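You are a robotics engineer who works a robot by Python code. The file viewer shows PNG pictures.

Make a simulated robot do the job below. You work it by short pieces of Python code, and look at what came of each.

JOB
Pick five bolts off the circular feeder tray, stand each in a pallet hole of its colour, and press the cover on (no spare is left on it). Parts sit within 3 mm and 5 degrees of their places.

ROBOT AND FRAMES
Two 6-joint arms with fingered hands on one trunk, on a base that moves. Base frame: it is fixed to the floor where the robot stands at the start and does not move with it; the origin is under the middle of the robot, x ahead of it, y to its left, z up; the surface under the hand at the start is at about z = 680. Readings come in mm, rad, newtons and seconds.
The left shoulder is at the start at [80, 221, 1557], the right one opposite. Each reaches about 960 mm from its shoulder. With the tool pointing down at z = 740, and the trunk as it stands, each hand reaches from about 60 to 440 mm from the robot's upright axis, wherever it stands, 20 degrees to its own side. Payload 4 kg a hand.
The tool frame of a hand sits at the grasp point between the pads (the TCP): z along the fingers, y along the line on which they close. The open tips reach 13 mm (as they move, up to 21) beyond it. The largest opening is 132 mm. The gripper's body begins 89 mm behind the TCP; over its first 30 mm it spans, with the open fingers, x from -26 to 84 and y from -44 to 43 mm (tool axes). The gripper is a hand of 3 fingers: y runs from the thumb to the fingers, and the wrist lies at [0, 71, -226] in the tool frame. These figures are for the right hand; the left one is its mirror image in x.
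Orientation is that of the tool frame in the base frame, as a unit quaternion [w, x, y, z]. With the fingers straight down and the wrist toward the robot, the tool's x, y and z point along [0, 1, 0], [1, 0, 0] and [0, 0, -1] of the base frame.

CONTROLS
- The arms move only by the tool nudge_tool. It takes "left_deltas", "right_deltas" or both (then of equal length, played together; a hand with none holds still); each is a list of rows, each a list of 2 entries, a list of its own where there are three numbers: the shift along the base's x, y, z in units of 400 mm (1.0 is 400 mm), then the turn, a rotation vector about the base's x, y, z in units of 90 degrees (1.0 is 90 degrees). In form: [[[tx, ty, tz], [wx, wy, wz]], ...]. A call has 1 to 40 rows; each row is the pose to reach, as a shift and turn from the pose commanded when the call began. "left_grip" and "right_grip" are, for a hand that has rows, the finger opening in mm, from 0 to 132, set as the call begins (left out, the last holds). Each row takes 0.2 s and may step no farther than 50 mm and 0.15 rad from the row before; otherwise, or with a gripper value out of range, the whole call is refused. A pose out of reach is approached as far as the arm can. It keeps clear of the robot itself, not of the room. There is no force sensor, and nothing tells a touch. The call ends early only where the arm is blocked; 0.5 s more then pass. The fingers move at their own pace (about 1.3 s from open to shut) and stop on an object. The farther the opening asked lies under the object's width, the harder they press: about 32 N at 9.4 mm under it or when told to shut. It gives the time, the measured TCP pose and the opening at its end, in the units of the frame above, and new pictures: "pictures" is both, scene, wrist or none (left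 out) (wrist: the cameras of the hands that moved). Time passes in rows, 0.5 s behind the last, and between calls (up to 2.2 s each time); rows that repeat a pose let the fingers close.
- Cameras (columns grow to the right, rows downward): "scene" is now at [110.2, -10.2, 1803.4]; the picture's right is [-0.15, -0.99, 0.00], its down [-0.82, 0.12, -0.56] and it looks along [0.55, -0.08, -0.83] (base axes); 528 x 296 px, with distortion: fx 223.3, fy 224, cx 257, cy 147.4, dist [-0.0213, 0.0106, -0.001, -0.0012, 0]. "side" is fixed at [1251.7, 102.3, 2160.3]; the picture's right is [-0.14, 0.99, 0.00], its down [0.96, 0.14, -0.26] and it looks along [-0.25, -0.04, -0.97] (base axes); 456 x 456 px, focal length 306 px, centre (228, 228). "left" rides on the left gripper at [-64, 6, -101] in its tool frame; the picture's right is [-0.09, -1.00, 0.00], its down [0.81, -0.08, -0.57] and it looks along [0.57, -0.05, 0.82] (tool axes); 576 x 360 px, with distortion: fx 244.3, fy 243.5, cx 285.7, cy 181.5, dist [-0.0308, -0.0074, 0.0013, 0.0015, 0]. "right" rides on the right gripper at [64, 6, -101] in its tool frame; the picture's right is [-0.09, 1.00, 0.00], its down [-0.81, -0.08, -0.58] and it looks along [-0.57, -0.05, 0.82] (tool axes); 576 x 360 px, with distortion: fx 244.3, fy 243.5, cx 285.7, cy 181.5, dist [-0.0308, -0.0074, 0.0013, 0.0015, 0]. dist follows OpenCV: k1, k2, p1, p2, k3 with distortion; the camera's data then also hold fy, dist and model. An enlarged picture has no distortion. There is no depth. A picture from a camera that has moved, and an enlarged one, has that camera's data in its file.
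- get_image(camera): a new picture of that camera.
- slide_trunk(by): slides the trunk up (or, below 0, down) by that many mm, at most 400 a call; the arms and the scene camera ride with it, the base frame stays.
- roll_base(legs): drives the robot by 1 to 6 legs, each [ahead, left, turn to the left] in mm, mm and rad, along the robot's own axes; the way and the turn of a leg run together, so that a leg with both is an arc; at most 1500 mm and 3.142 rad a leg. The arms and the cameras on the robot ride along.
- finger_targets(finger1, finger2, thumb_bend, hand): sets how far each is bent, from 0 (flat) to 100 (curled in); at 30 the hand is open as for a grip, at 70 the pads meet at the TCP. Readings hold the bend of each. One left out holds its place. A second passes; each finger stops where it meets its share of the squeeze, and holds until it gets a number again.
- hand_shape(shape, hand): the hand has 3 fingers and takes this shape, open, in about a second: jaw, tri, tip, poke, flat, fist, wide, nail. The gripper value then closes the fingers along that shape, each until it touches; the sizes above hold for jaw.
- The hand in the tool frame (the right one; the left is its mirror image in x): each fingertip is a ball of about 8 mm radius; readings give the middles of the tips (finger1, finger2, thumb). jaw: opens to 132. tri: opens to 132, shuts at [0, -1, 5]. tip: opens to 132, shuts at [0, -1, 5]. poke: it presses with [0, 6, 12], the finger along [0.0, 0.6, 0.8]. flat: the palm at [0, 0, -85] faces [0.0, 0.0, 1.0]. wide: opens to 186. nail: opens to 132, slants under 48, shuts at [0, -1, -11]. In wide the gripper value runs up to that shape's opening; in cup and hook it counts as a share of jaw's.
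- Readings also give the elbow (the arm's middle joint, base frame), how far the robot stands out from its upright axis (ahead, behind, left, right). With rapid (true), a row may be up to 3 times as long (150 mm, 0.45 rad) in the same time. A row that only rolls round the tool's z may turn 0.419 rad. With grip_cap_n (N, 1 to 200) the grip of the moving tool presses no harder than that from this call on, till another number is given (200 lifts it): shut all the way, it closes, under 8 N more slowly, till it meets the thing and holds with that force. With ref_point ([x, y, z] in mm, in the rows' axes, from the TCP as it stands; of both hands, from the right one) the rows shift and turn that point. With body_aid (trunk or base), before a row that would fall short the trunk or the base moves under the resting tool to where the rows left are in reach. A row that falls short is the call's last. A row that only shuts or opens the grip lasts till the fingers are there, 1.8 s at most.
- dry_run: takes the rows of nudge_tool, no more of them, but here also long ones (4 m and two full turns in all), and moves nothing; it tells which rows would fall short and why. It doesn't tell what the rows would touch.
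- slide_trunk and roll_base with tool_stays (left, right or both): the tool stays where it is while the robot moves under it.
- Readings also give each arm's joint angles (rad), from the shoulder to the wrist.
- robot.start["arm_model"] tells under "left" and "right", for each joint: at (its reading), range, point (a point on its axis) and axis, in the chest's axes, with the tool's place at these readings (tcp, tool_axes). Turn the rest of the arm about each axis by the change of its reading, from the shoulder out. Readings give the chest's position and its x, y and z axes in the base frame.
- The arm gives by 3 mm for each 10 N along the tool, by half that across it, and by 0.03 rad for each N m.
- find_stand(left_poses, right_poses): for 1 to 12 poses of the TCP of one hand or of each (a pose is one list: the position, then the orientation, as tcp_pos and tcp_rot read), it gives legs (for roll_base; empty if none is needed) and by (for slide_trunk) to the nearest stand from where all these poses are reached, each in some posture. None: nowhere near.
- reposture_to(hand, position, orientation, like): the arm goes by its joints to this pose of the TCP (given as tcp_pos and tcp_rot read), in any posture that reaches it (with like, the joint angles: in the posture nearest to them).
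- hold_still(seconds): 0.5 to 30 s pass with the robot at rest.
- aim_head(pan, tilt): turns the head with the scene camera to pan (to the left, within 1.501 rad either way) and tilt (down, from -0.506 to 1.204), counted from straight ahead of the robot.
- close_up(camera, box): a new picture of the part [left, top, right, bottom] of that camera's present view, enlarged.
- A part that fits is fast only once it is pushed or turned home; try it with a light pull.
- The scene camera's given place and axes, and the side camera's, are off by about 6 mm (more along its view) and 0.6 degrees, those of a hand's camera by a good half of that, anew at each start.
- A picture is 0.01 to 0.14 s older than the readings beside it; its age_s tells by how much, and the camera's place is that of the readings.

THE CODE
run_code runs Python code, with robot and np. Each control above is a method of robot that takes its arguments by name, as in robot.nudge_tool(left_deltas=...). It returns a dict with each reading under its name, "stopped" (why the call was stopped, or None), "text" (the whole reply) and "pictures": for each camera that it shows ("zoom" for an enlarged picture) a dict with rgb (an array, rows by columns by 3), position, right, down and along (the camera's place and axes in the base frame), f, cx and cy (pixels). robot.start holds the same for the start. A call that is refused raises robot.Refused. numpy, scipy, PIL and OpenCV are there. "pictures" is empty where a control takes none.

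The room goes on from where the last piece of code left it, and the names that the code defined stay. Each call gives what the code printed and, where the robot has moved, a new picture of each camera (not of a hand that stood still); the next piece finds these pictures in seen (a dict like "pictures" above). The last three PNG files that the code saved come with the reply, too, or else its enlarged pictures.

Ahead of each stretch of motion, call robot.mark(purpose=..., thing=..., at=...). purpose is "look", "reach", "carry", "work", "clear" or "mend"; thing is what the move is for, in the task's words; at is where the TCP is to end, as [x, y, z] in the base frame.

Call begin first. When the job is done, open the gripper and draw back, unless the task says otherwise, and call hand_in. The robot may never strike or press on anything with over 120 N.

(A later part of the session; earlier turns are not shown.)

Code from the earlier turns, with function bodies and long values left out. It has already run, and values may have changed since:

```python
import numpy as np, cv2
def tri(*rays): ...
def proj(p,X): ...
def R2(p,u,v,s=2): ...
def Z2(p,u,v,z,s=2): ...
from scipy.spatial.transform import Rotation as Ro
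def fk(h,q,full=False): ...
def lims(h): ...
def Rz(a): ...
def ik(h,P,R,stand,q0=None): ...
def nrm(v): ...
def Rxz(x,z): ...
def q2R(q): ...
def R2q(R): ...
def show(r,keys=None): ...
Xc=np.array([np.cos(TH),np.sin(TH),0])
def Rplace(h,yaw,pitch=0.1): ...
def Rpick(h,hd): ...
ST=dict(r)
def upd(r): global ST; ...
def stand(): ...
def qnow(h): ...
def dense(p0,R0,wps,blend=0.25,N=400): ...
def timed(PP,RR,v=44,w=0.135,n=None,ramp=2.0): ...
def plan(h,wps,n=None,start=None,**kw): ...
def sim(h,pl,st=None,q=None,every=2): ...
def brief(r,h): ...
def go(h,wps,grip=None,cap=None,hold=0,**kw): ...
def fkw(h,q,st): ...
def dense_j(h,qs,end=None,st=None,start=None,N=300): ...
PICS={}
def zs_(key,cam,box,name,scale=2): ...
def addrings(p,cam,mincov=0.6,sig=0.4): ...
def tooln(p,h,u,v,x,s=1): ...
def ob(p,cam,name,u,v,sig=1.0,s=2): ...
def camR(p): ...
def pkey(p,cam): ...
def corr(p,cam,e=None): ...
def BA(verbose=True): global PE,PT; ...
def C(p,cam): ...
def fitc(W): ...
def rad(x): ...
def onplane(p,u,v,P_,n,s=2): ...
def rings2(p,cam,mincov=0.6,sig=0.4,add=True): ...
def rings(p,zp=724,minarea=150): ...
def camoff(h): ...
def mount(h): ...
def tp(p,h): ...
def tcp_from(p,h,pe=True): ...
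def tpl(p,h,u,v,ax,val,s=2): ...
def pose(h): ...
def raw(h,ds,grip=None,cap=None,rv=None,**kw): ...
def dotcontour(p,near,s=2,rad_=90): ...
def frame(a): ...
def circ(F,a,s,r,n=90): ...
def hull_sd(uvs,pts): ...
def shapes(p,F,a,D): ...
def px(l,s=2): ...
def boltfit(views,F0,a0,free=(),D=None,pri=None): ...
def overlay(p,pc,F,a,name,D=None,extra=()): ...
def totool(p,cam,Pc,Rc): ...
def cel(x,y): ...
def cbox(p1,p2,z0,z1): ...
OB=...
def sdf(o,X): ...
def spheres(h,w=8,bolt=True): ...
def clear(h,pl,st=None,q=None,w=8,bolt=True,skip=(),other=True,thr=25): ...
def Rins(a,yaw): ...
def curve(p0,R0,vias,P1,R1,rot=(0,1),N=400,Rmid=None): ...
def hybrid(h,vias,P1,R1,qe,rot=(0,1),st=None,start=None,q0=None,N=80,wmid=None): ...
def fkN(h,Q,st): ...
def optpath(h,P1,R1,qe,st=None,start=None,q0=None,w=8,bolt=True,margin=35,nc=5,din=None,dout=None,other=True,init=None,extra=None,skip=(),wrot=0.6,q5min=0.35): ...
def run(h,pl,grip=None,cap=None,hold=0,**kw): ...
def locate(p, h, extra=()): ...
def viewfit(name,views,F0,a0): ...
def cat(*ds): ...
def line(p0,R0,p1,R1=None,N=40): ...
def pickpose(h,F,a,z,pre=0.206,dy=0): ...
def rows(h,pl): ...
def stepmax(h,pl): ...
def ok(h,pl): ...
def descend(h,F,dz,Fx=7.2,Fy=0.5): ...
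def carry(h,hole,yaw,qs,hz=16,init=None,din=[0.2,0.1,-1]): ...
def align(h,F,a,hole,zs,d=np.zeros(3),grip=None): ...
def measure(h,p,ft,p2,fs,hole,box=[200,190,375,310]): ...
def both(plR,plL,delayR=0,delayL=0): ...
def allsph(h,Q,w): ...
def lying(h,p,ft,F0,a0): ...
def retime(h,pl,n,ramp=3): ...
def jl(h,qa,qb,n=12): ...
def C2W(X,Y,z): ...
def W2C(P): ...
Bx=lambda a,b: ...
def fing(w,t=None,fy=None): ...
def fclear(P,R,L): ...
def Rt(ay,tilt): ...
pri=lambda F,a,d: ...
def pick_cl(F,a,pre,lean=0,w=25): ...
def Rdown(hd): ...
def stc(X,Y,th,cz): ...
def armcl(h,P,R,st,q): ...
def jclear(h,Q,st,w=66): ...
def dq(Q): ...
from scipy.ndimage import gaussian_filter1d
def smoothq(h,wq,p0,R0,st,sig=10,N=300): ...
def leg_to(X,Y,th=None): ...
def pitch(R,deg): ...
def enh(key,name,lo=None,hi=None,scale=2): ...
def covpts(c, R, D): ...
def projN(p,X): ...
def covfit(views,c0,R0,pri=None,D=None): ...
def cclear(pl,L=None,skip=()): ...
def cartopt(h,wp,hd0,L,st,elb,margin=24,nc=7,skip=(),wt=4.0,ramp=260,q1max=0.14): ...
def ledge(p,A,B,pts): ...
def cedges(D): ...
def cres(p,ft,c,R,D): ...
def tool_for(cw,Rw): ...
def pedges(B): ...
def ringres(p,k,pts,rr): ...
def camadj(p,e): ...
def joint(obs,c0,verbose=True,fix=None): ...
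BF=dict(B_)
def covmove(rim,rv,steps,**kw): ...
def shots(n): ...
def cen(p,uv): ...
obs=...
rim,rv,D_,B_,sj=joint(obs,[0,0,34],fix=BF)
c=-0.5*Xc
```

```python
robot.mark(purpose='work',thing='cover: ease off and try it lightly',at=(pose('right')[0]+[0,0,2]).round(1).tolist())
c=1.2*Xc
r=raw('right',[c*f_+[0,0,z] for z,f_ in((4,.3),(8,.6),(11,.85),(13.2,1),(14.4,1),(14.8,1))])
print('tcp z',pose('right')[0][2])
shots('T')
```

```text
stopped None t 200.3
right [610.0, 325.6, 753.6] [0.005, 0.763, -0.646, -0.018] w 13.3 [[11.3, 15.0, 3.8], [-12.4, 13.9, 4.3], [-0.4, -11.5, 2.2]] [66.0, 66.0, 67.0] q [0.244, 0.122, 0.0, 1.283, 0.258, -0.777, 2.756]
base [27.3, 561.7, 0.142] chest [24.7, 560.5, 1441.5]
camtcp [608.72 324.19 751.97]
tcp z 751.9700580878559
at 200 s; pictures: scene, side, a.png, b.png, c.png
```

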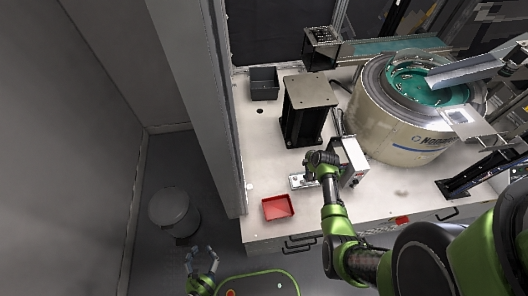

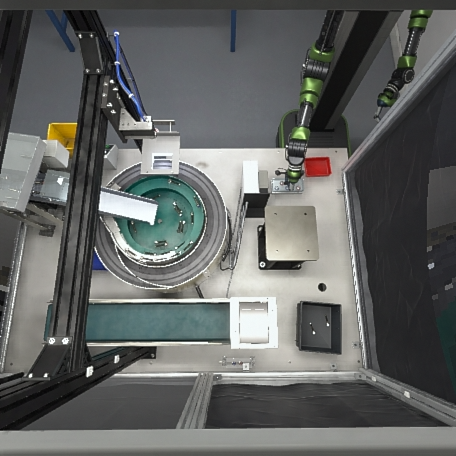

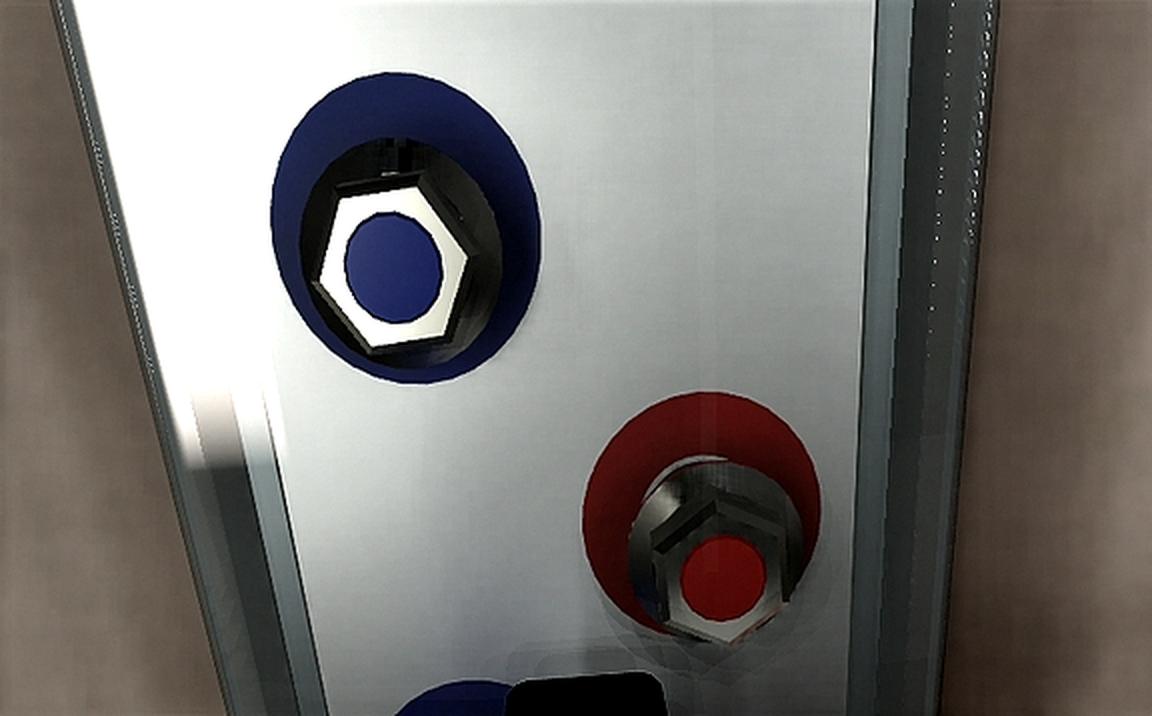

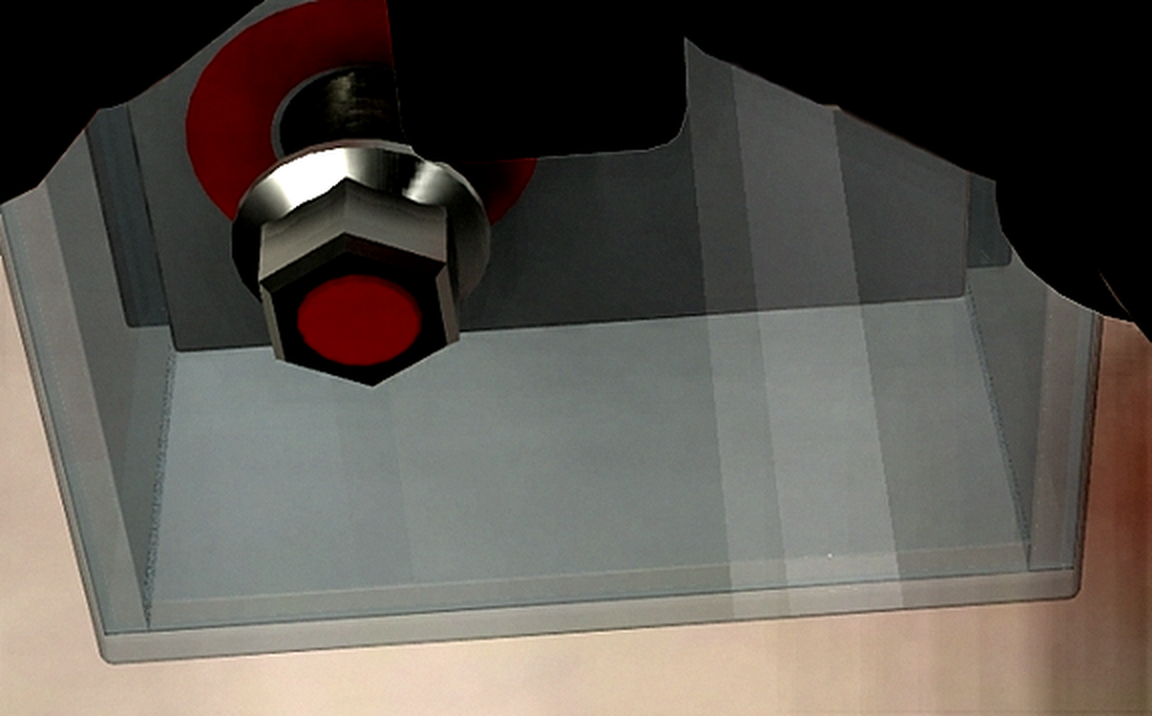

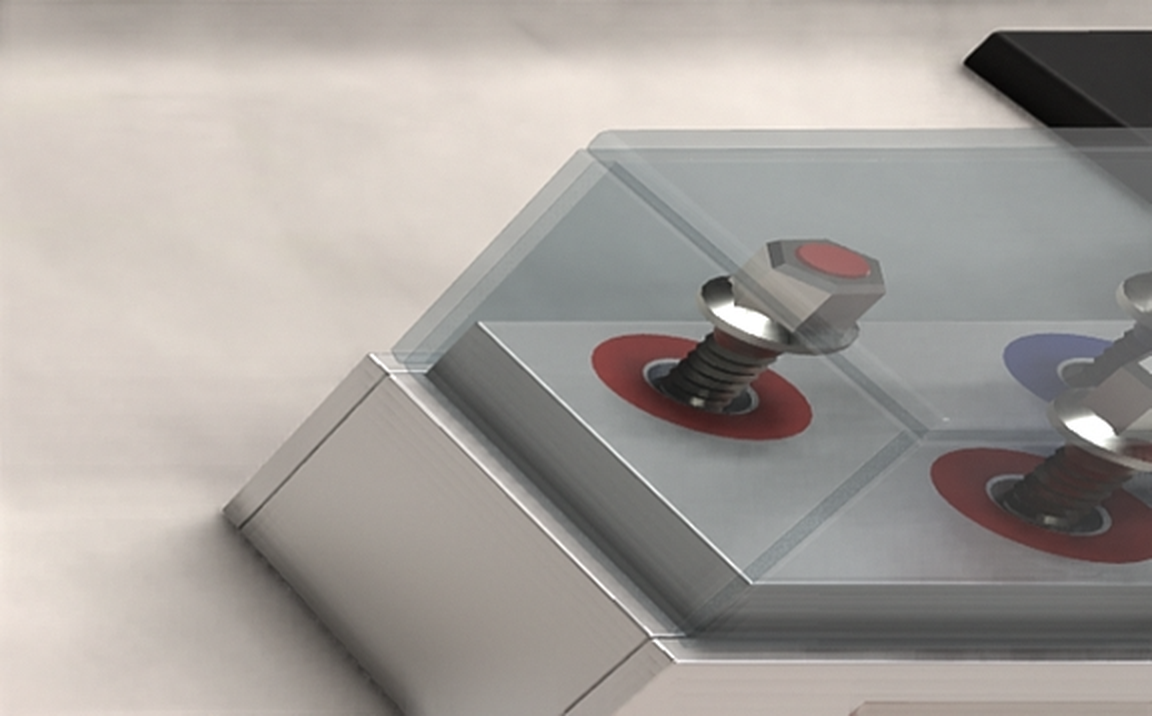

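```python
r=raw('right',[[0,0,0.7],[0,0,1.3]])
print('tcp z',pose('right')[0][2])
shots('U')
```

```text
stopped None t 200.8
right [609.8, 325.6, 753.9] [0.005, 0.763, -0.646, -0.018] w 12.7 [[11.3, 15.0, 3.8], [-12.4, 13.9, 4.3], [-0.4, -11.3, 2.6]] [66.0, 66.0, 67.0] q [0.243, 0.12, 0.0, 1.286, 0.258, -0.777, 2.756]
base [27.2, 561.7, 0.142] chest [25.1, 560.2, 1441.6]
camtcp [608.62 324.17 752.26]
tcp z 752.2585312640482
at 201 s; pictures: scene, side, a.png, b.png, c.png
```

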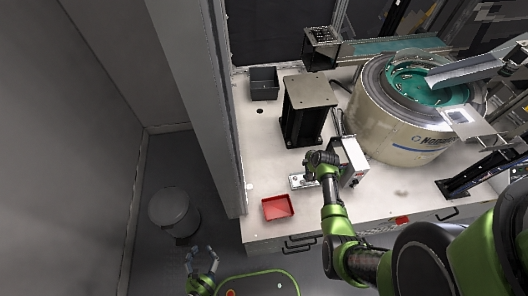

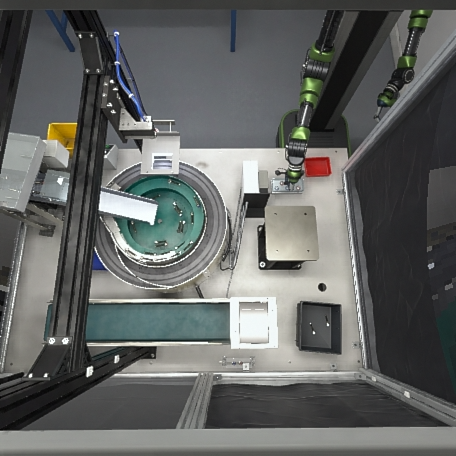

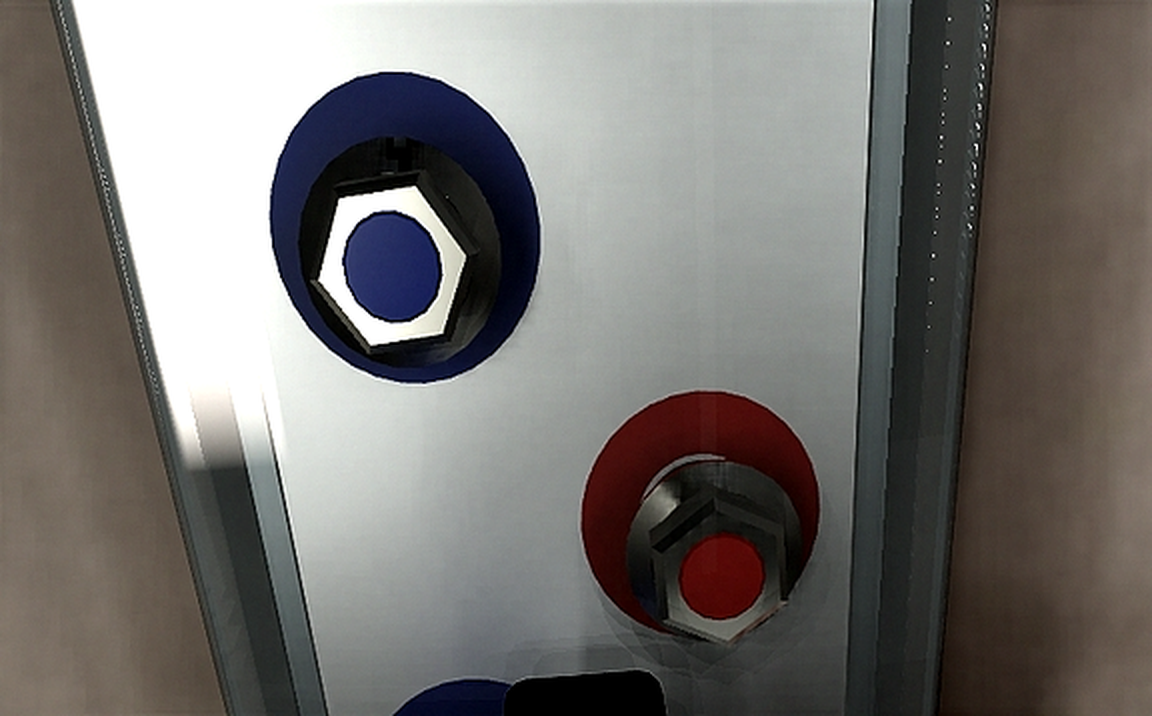

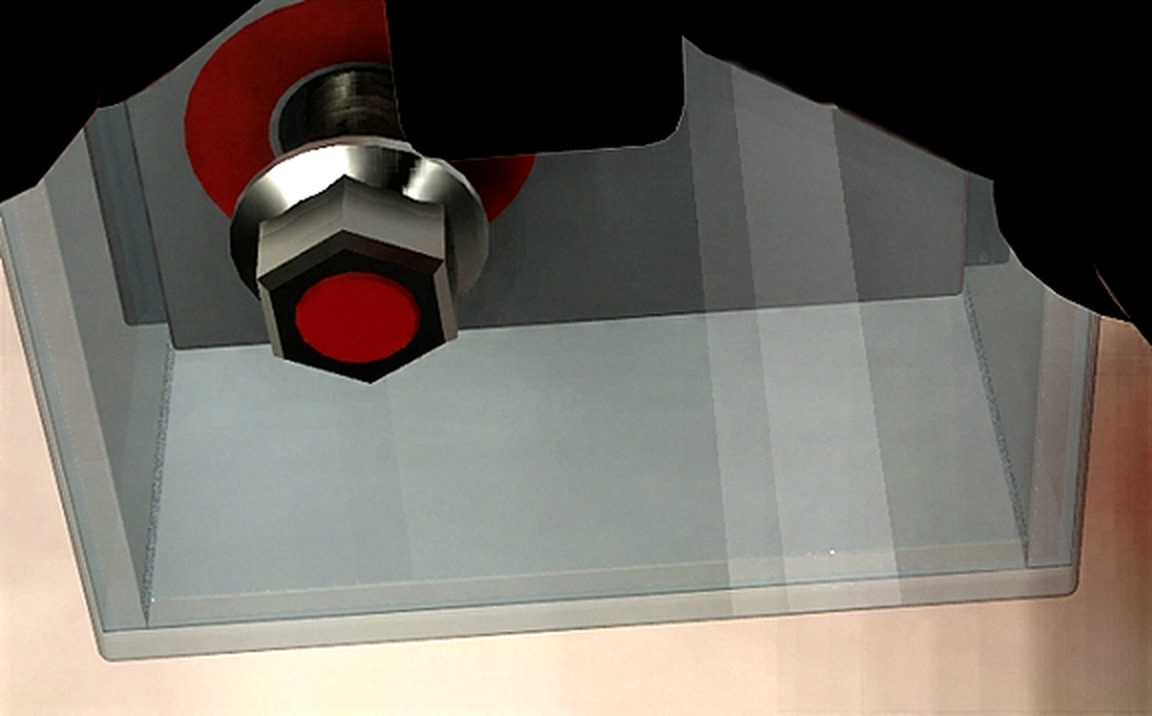

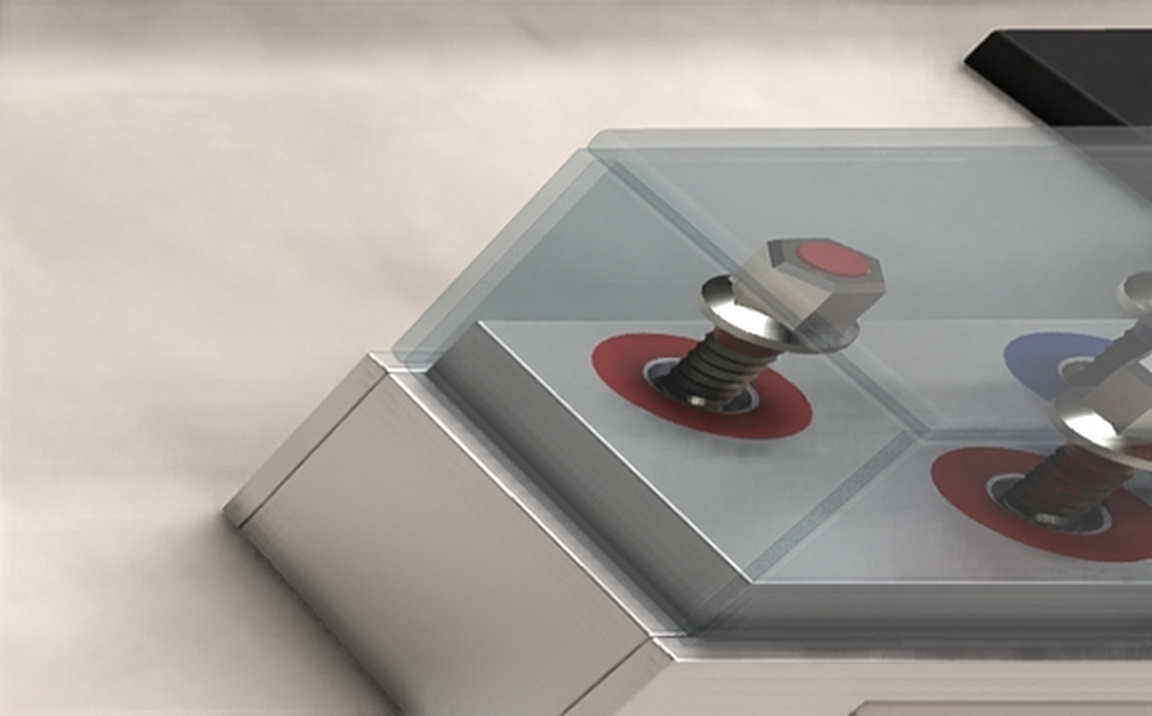

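```python
def shift(a,b,box):
    x0,y0,x1,y1=box;A=cv2.cvtColor(a,cv2.COLOR_RGB2GRAY).astype(np.float32);B=cv2.cvtColor(b,cv2.COLOR_RGB2GRAY).astype(np.float32)
    T=A[y0:y1,x0:x1];m=cv2.matchTemplate(B,T,cv2.TM_CCOEFF_NORMED);m2=m[max(0,y0-12):y0+13,max(0,x0-12):x0+13];j,i=np.unravel_index(m2.argmax(),m2.shape);j+=max(0,y0-12);i+=max(0,x0-12)
    sub=lambda l,c,r:0.5*(l-r)/(l-2*c+r)
    return np.array([i+sub(*m[j,i-1:i+2])-x0,j+sub(*m[j-1:j+2,i])-y0])*2
def vedge(im,u0,u1,v0,v1,sgn=1):
    g=cv2.cvtColor(im,cv2.COLOR_RGB2GRAY).astype(float)[v0:v1,u0:u1].mean(1);d=np.diff(g)*sgn;k=d.argmax();w=np.clip(d[max(0,k-2):k+3],0,None);return 2*(v0+(np.arange(max(0,k-2),k+3)*w).sum()/w.sum()+1)
def uedge(im,v0,v1,u0,u1):
    g=cv2.cvtColor(im,cv2.COLOR_RGB2GRAY).astype(float)[v0:v1,u0:u1].mean(0);d=-np.diff(g);k=d.argmax();w=np.clip(d[max(0,k-3):k+4],0,None);return 2*(u0+(np.arange(max(0,k-3),k+4)*w).sum()/w.sum()+1)
lab=dict(F='free',G='free',H='press',I='pull?',K='free',M='press',N='free',O='free',Q='free',R='free',S='press',T='?',U='?')
for n in lab:
    c=PICS[n+'c']['rgb'];b=PICS[n+'b']['rgb'];a=PICS[n+'a']['rgb']
    print(n,lab[n].ljust(6),'static v %.2f u %.2f'%(vedge(c,520,570,5,25,-1),uedge(c,20,22,470,505)),' knob far end %.1f near end %.1f'%(vedge(b,258,268,60,92),vedge(a,283,293,325,345,-1)),' chest',PICS[n+'c']['st']['chest position'])
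```

```text
F free   static v 28.65 u 982.32  knob far end 143.1 near end 672.6  chest [26.5, 560.5, 1442.3]
G free   static v 28.00 u 982.77  knob far end 141.3 near end 672.6  chest [26.7, 560.5, 1442.3]
H press  static v 34.84 u 977.20  knob far end 157.3 near end 677.5  chest [22.2, 561.2, 1441.9]
I pull?  static v 26.87 u 983.91  knob far end 139.4 near end 672.0  chest [27.6, 560.1, 1441.8]
K free   static v 30.28 u 980.99  knob far end 147.2 near end 673.9  chest [25.6, 560.9, 1442.4]
M press  static v 35.18 u 976.76  knob far end 158.3 near end 677.7  chest [22.7, 561.9, 1442.3]
N free   static v 29.23 u 983.15  knob far end 148.9 near end 674.5  chest [27.2, 560.5, 1442.8]
O free   static v 28.21 u 982.10  knob far end 149.5 near end 674.3  chest [27.2, 560.4, 1442.8]
Q free   static v 28.53 u 983.30  knob far end 149.4 near end 674.3  chest [27.3, 560.4, 1442.8]
R free   static v 28.00 u 982.75  knob far end 150.4 near end 674.3  chest [27.3, 560.4, 1442.8]
S press  static v 36.91 u 977.29  knob far end 165.1 near end 679.3  chest [22.4, 562.2, 1443.5]
T ?      static v 30.80 u 983.28  knob far end 156.9 near end 677.4  chest [24.7, 560.5, 1441.5]
U ?      static v 29.24 u 982.14  knob far end 153.1 near end 675.8  chest [25.1, 560.2, 1441.6]
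at 201 s; pictures: none, as the robot has not moved
```

```python
r=raw('right',[[0,0,0.6],[0,0,1.1]])
print('tcp z',pose('right')[0][2])
shots('V')
for n in 'STUV':
    c=PICS[n+'c']['rgb'];b=PICS[n+'b']['rgb'];a=PICS[n+'a']['rgb']
    print(n,'static v %.2f'%vedge(c,520,570,5,25,-1),' knob far end %.1f near end %.1f'%(vedge(b,258,268,60,92),vedge(a,283,293,325,345,-1)),'cover top %.1f'%vedge(c,350,450,50,70,-1))
```

```text
stopped None t 201.4
right [610.5, 325.5, 754.0] [0.005, 0.763, -0.646, -0.018] w 12.7 [[11.3, 15.0, 3.8], [-12.4, 13.9, 4.3], [-0.4, -11.3, 2.6]] [66.0, 66.0, 67.0] q [0.243, 0.122, 0.0, 1.285, 0.257, -0.778, 2.758]
base [27.2, 561.7, 0.142] chest [26.8, 559.4, 1442.0]
camtcp [610.29 324.45 752.84]
tcp z 752.8402676836505
S static v 36.91  knob far end 165.1 near end 679.3 cover top 131.1
T static v 30.80  knob far end 156.9 near end 677.4 cover top 129.2
U static v 29.24  knob far end 153.1 near end 675.8 cover top 127.6
V static v 27.98  knob far end 147.3 near end 674.1 cover top 122.8
at 201 s; pictures: scene, side, a.png, b.png, c.png
```

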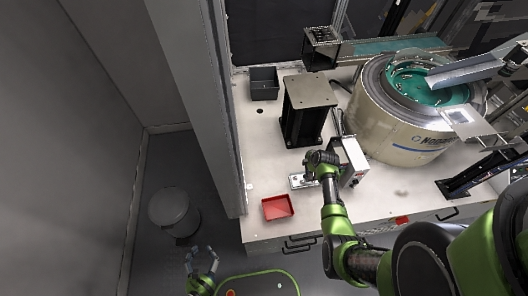

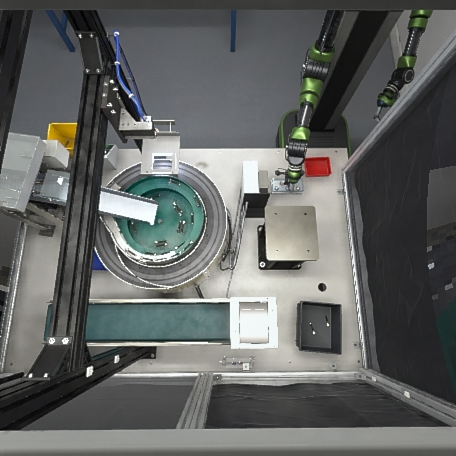

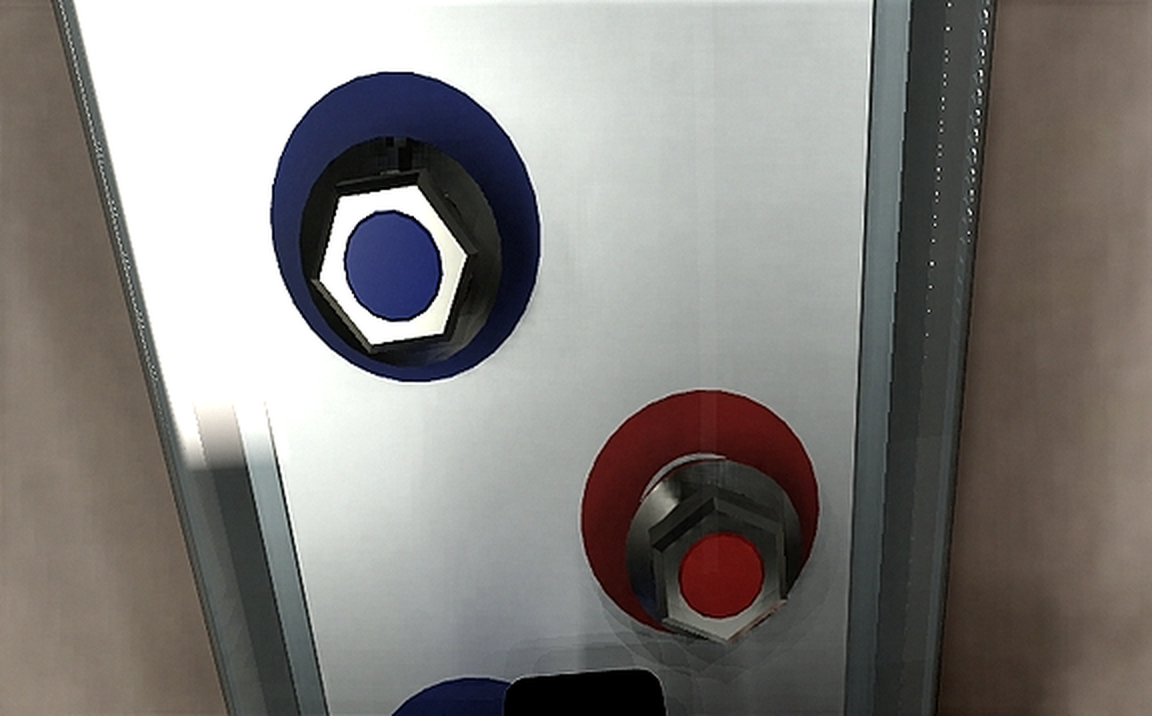

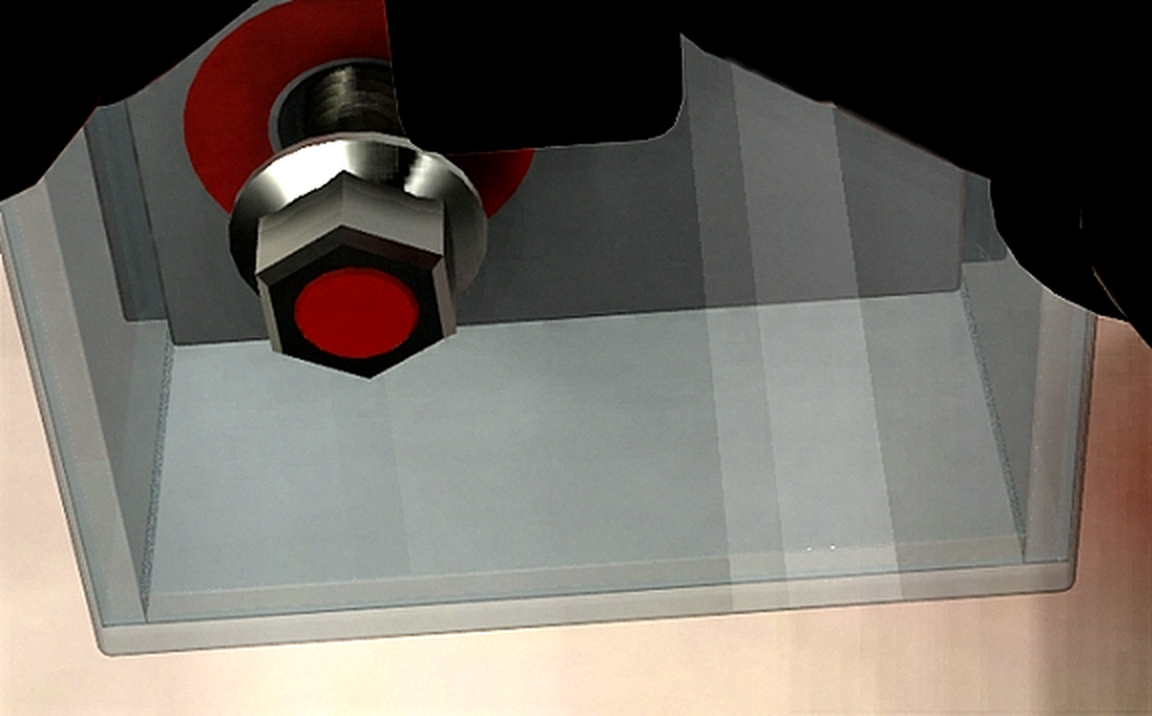

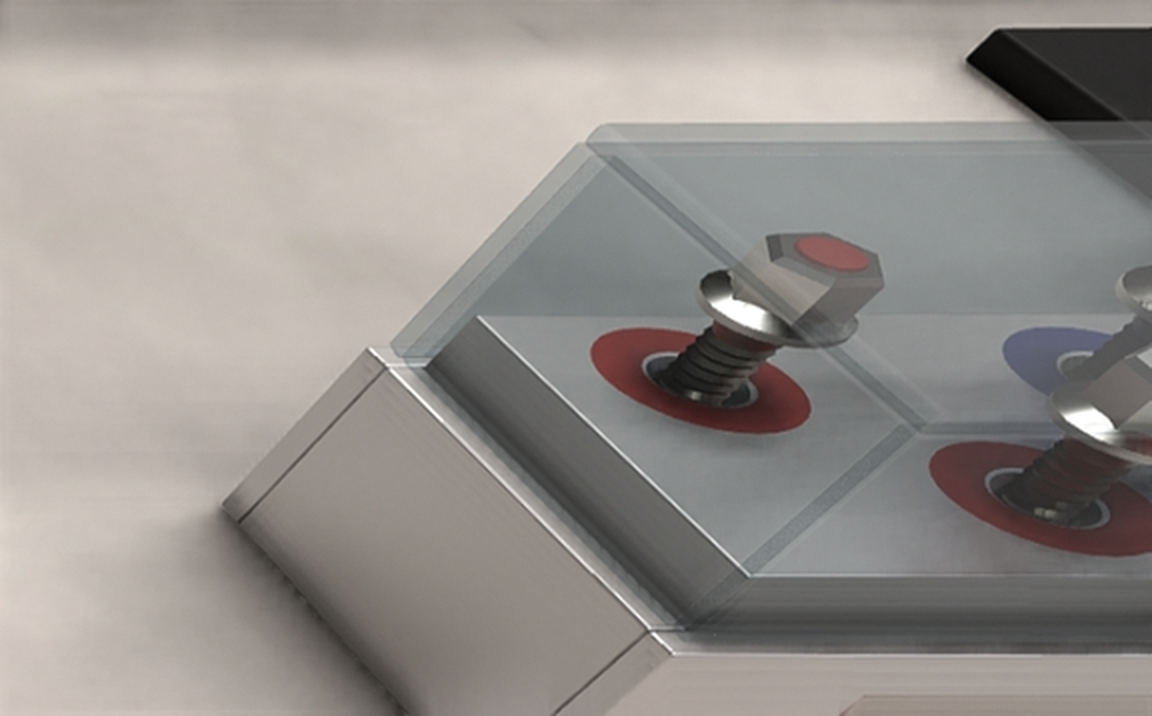

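```python
print(pose('right'))
print(W2C(pose('right')[0]) if True else '')
```

```text
(array([610.29, 324.45, 752.84]), array([[ 0.16, -0.99, -0.04],
       [-0.99, -0.16,  0.01],
       [-0.02,  0.03, -1.  ]]))
[650.3  234.16 752.84]
at 201 s; pictures: none, as the robot has not moved
```

```python
for k,v in OB.items(): print(k,v)
print({k:v for k,v in ST.items() if k not in('text','pictures')})
p0,R0=pose('right');pl_,Rl=pose('left');print(W2C(pl_))
```

```text
table ('b', array([  420, -1300,     0]), array([1900,  620,  681]))
white ('b', array([560,  -5, 680]), array([760,  72, 880]))
grey ('b', array([628,  50, 680]), array([760, 120, 855]))
ped ('b', array([821.05,  88.9 , 680.  ]), array([1078.67,  299.33,  990.  ]))
bin ('b', array([491.8 , 328.26, 680.  ]), array([583.45, 466.61, 721.  ]))
pallet ('b', array([615.36, 161.96, 680.  ]), array([677.04, 309.67, 715.5 ]))
feeder ('c', array([ 944, -210]), 276, 979.5)
bowl ('c', array([ 944, -210]), 182, 1019.5)
frame ('b', array([ 565. , -400. , 1025.5]), array([ 726.45, -263.74, 1029.  ]))
fbrk ('b', array([ 517.59, -413.85, 1015.  ]), array([ 558.72, -264.46, 1085.  ]))
icam ('b', array([ 658., -457., 1212.]), array([ 717., -305., 1400.]))
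lpost ('b', array([533.73, 514.19, 680.  ]), array([ 585.39,  557.26, 2100.  ]))
lwall ('b', array([545, 505, 680]), array([1900,  620, 2100]))
h5 ('c', array([612.96, 379.08]), 9, np.float64(734.4275418027343))
h3 ('c', array([620.58, 325.72]), 9, np.float64(734.4269440814463))
h4 ('c', array([591.09, 348.72]), 9, np.float64(734.4360693197304))
gplate ('b', array([742, -10, 680]), array([765, 132, 882]))
cable ('c', array([591, 199]), 7, 808)
gconn ('b', array([610,  70, 700]), array([630, 112, 815]))
h1 ('c', array([629.36, 273.15]), 9, np.float64(733.1472662072528))
bar ('b', array([ 625.15, -380.  , 1011.9 ]), array([ 717.03, -281.87, 1029.  ]))
fs1 ('c', array([ 754.39, -181.88]), 4, 1034)
h2 ('c', array([599.87, 296.18]), 9, 733.5)
post ('b', array([ 465., -486.,  680.]), array([ 526., -388., 2100.]))
pplate ('b', array([ 449., -511.,  680.]), array([ 542., -395.,  696.]))
pan1 ('b', array([  418., -1000.,   680.]), array([ 450., -643.,  755.]))
pan2 ('b', array([  450., -1000.,   680.]), array([ 480., -643.,  780.]))
pan3 ('b', array([  480., -1000.,   680.]), array([ 510., -643.,  805.]))
pan4 ('b', array([  510., -1000.,   680.]), array([ 543., -643.,  823.]))
btn1 ('b', array([  410., -1000.,   680.]), array([ 465., -658.,  790.]))
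btn2 ('b', array([  465., -1000.,   680.]), array([ 515., -658.,  825.]))
shelf ('b', array([ 528., -800., 1020.]), array([ 680., -596., 1035.]))
ybin ('b', array([ 558., -746., 1030.]), array([ 665., -588., 1130.]))
leg ('b', array([ 590., -770.,  680.]), array([ 640., -714., 1030.]))
{'stopped': None, 'time_s': 201.4, 'left_tcp_pos': [281.3, 757.3, 841.9], 'left_tcp_rot': [0.567, -0.026, 0.819, 0.082], 'left_grip_width': 24.6, 'left_shape': 'jaw', 'left_bend': [63.0, 63.0, 63.0], 'left_fingertips': [[-12.0, 20.2, 4.9], [11.4, 19.9, 4.9], [-0.4, -21.7, 3.8]], 'left_joint angles': [-0.117, -0.853, 0.0, 1.761, 1.974, -0.609, -0.546], 'left_elbow': [-186.1, 783.3, 1167.6], 'right_tcp_pos': [610.5, 325.5, 754.0], 'right_tcp_rot': [0.005, 0.763, -0.646, -0.018], 'right_grip_width': 12.7, 'right_shape': 'jaw', 'right_bend': [66.0, 66.0, 67.0], 'right_fingertips': [[11.3, 15.0, 3.8], [-12.4, 13.9, 4.3], [-0.4, -11.3, 2.6]], 'right_joint angles': [0.243, 0.122, 0.0, 1.285, 0.257, -0.778, 2.758], 'right_elbow': [220.2, 343.6, 1076.6], 'trunk travel left (down, up)': [-695.0, 145.0], 'robot x, y, heading': [27.2, 561.7, 0.142], 'stands out': [607.0, 290.0, 306.0, 406.0], 'chest position': [26.8, 559.4, 1442.0], 'chest axes': [[0.9901, 0.1401, -0.0009], [-0.1401, 0.9901, 0.0004], [0.0009, -0.0002, 1.0]], 'head pan, tilt': [-0.147, 0.972], "left joints allow a turn about the tool's z of": [0.175, -0.349], "right joints allow a turn about the tool's z of": [0.0, -5.934]}
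[386.82 709.42 842.1 ]
at 201 s; pictures: none, as the robot has not moved
```

```python
p0,R0=pose('right')
pend=C2W(430,250,860)
robot.mark(purpose='clear',thing='cover',at=[round(float(v),1) for v in pend])
r=raw('right',[[0,0,-1.5],[0,0,-2.8]])
r=raw('right',[[0,0,0]],grip=40)
shots('W')
```

```text
stopped None t 202.9
right [609.7, 326.3, 753.6] [0.005, 0.762, -0.647, -0.016] w 12.6 [[11.9, 14.3, 4.4], [-12.3, 13.1, 4.9], [0.1, -12.1, 2.5]] [67.0, 67.0, 67.0] q [0.243, 0.117, 0.0, 1.29, 0.258, -0.773, 2.756]
base [27.3, 561.7, 0.142] chest [27.1, 559.4, 1442.1]
camtcp [609.65 324.96 752.07]
stopped None t 204.7
right [610.0, 325.7, 752.2] [0.005, 0.762, -0.647, -0.016] w 37.7 [[11.7, 19.4, 2.5], [-11.9, 18.6, 3.1], [0.0, -28.3, 3.5]] [64.0, 64.0, 57.0] q [0.243, 0.119, 0.0, 1.286, 0.258, -0.771, 2.754]
base [27.2, 561.7, 0.142] chest [26.7, 559.6, 1441.9]
camtcp [608.81 325.4  751.24]
at 205 s; pictures: scene, right, side, a.png, b.png, c.png
```

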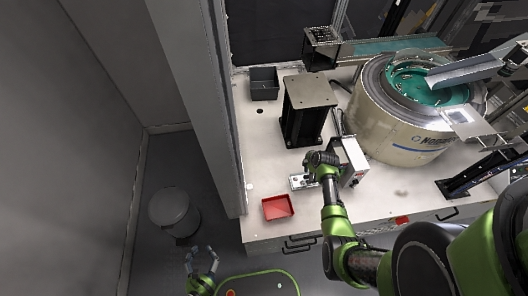

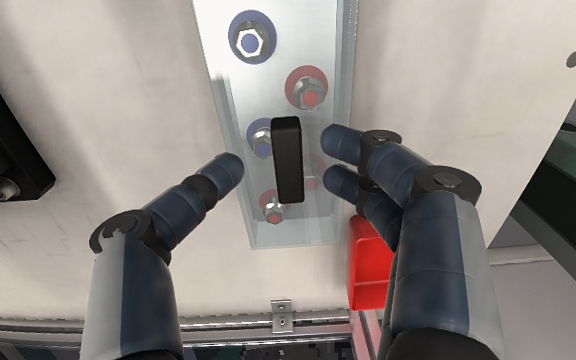

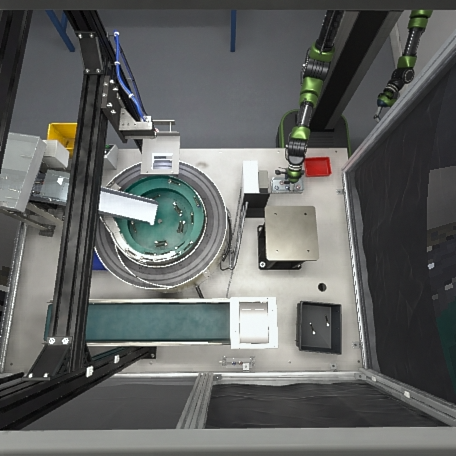

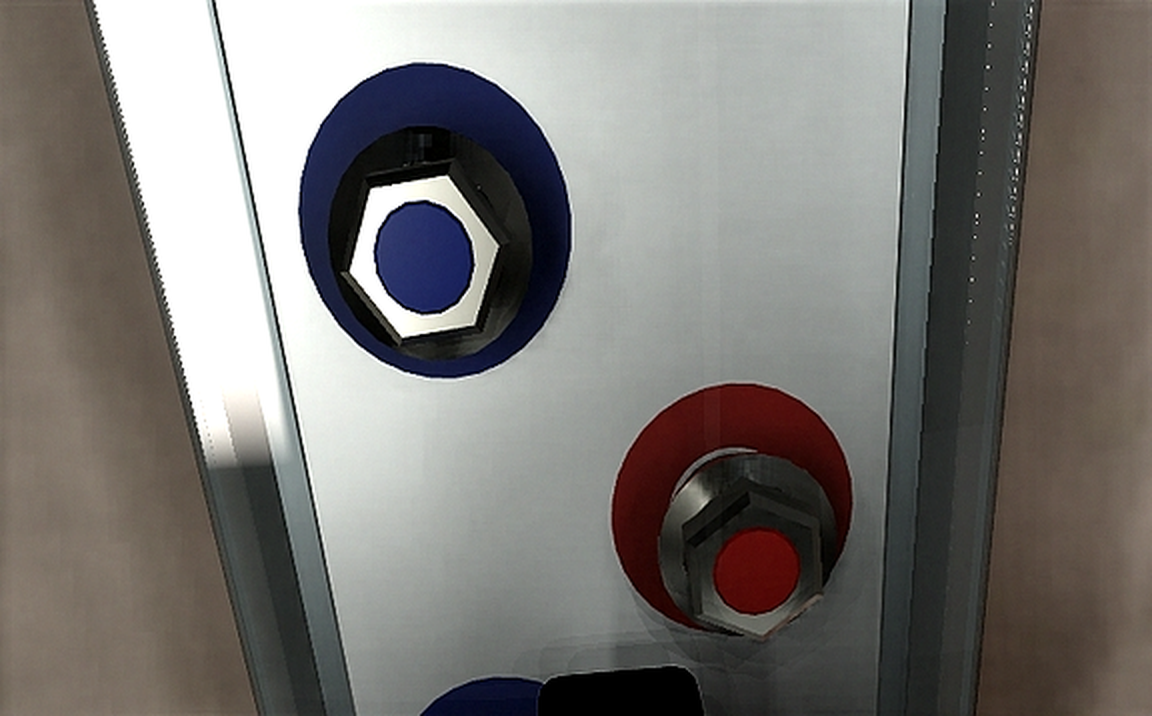

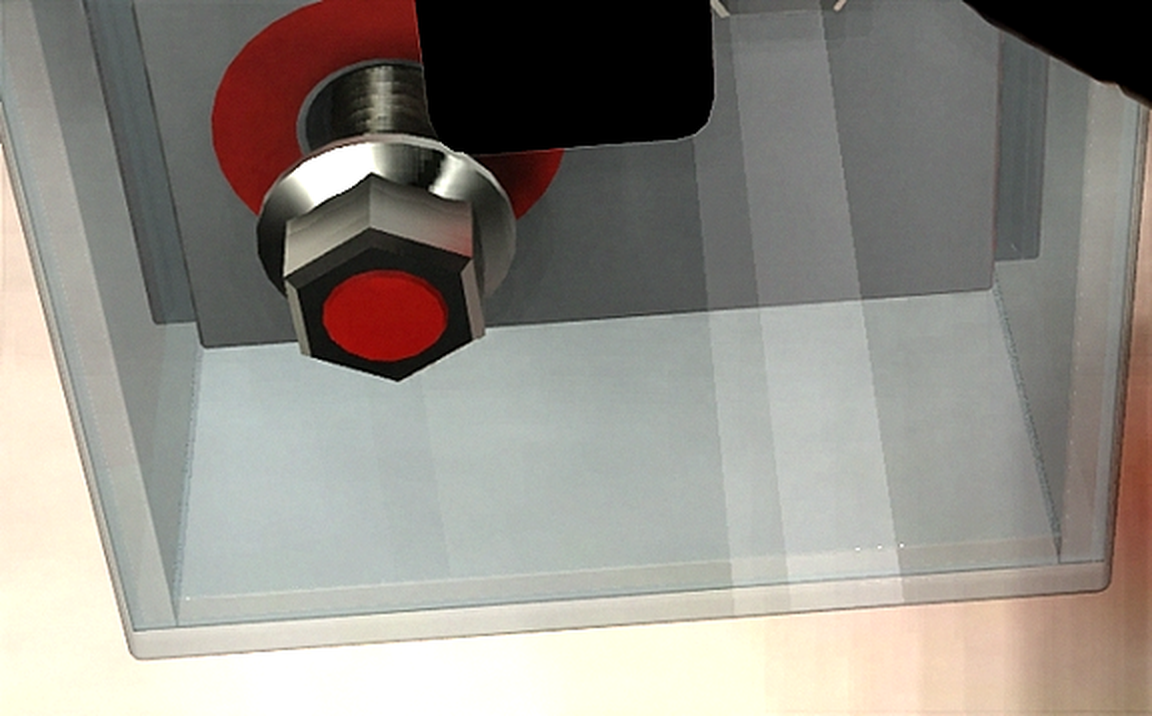

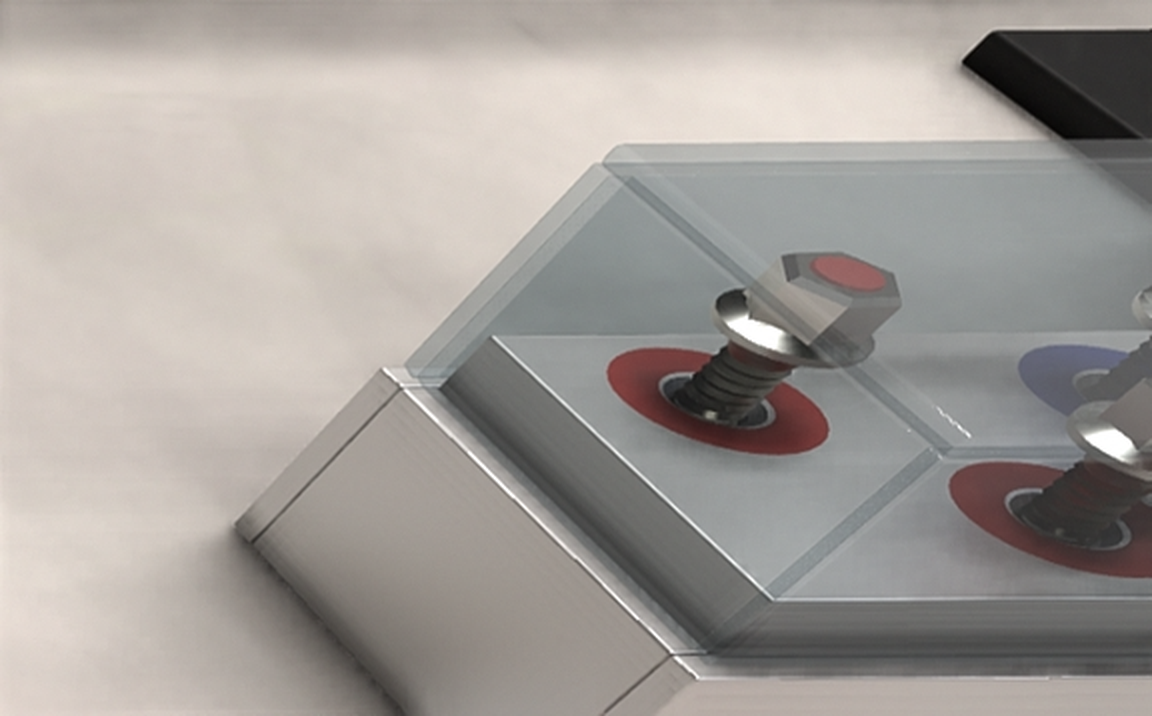

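```python
p0,R0=pose('right');c=W2C(p0)
def mk(end,lift=45):
    W=np.array([p0,p0+[0,0,lift],C2W(c[0]-40,c[1]+10,c[2]+lift+35),end])
    d=np.r_[0,np.cumsum(np.linalg.norm(np.diff(W,axis=0),axis=1))];u=np.linspace(0,d[-1],200)
    P=np.array([np.interp(u,d,W[:,k]) for k in range(3)]).T
    pad=60;Pe=np.r_[2*P[0]-P[pad:0:-1],P,2*P[-1]-P[-2:-pad-2:-1]];P=gaussian_filter1d(Pe,8,axis=0)[pad:-pad]
    return timed(P,Ro.from_matrix(np.array([R0]*len(P))),v=36)
for e in [(520,270,880),(480,250,880),(450,230,870),(430,250,860)]:
    print(e);pl=mk(C2W(*e));Q=clear('right',pl,w=38,bolt=False);ok('right',pl)
```

```text
(520, 270, 880)
rows 8 ikerr 0.0 maxdq [0.   0.08 0.15 0.02 0.09 0.03] qend [ 0.25 -0.28  2.06  0.2  -1.15  2.86]
{'h3': (13.7, 0, 10), 'h4': (17.4, 0, 5), 'h2': (18.0, 0, 0)}
every row is in reach
(480, 250, 880)
rows 9 ikerr 0.0 maxdq [0.03 0.08 0.15 0.02 0.09 0.03] qend [ 0.37 -0.36  2.13  0.27 -1.15  2.73]
{'h3': (13.7, 0, 10), 'h4': (17.4, 0, 5), 'h2': (18.0, 0, 0)}
every row is in reach
(450, 230, 870)
rows 10 ikerr 0.0 maxdq [0.06 0.08 0.14 0.03 0.09 0.06] qend [ 0.5  -0.42  2.14  0.36 -1.15  2.58]
{'h3': (13.4, 0, 10), 'h4': (17.2, 0, 5), 'h2': (17.8, 0, 0)}
every row is in reach
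(430, 250, 860)
rows 10 ikerr 0.0 maxdq [0.05 0.09 0.15 0.03 0.09 0.05] qend [ 0.46 -0.5   2.16  0.34 -1.08  2.6 ]
{'h3': (14.0, 0, 10), 'h4': (17.6, 0, 5), 'h2': (18.2, 0, 0)}
right hand would fall short: row 9, 10 (row 9: the arm would meet the robot's body; short by 23.0 mm and 0.0 rad; the last pose is in reach with the trunk moved by -150.0 mm; with body_aid the robot looks for a place from which the rows are in reach)
at 205 s; pictures: scene, side
```

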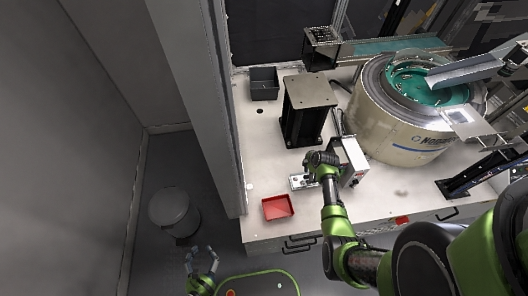

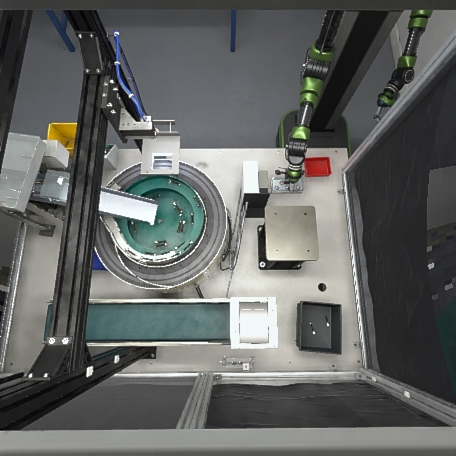

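```python
e=C2W(520,245,885);pl=mk(e);Q=clear('right',pl,w=38,bolt=False)
if ok('right',pl):
    robot.mark(purpose='clear',thing='cover',at=[round(float(v),1) for v in e])
    r=run('right',pl)
    zs_('Zc','left',[516,60,576,115],'c.png')
    zs_('Zs','side',[259,156,317,214],'s.png')
```

```text
rows 8 ikerr 0.0 maxdq [0.02 0.07 0.15 0.02 0.09 0.03] qend [ 0.33 -0.25  2.06  0.25 -1.18  2.78]
{'h3': (13.7, 0, 10), 'h4': (17.4, 0, 5), 'h2': (18.0, 0, 0)}
every row is in reach
stopped None t 207.9
right [481.8, 316.7, 888.0] [0.005, 0.762, -0.647, -0.018] w 40.1 [[12.3, 27.3, 4.2], [-11.5, 27.5, 5.1], [0.3, -29.6, 3.1]] [58.0, 58.0, 58.0] q [0.318, -0.239, 0.0, 2.054, 0.243, -1.19, 2.791]
base [27.2, 561.7, 0.142] chest [24.2, 560.0, 1443.0]
camtcp [483.98 315.99 886.47] target [479.78 316.61 885.  ]
at 208 s; pictures: scene, right, side, c.png, s.png
```

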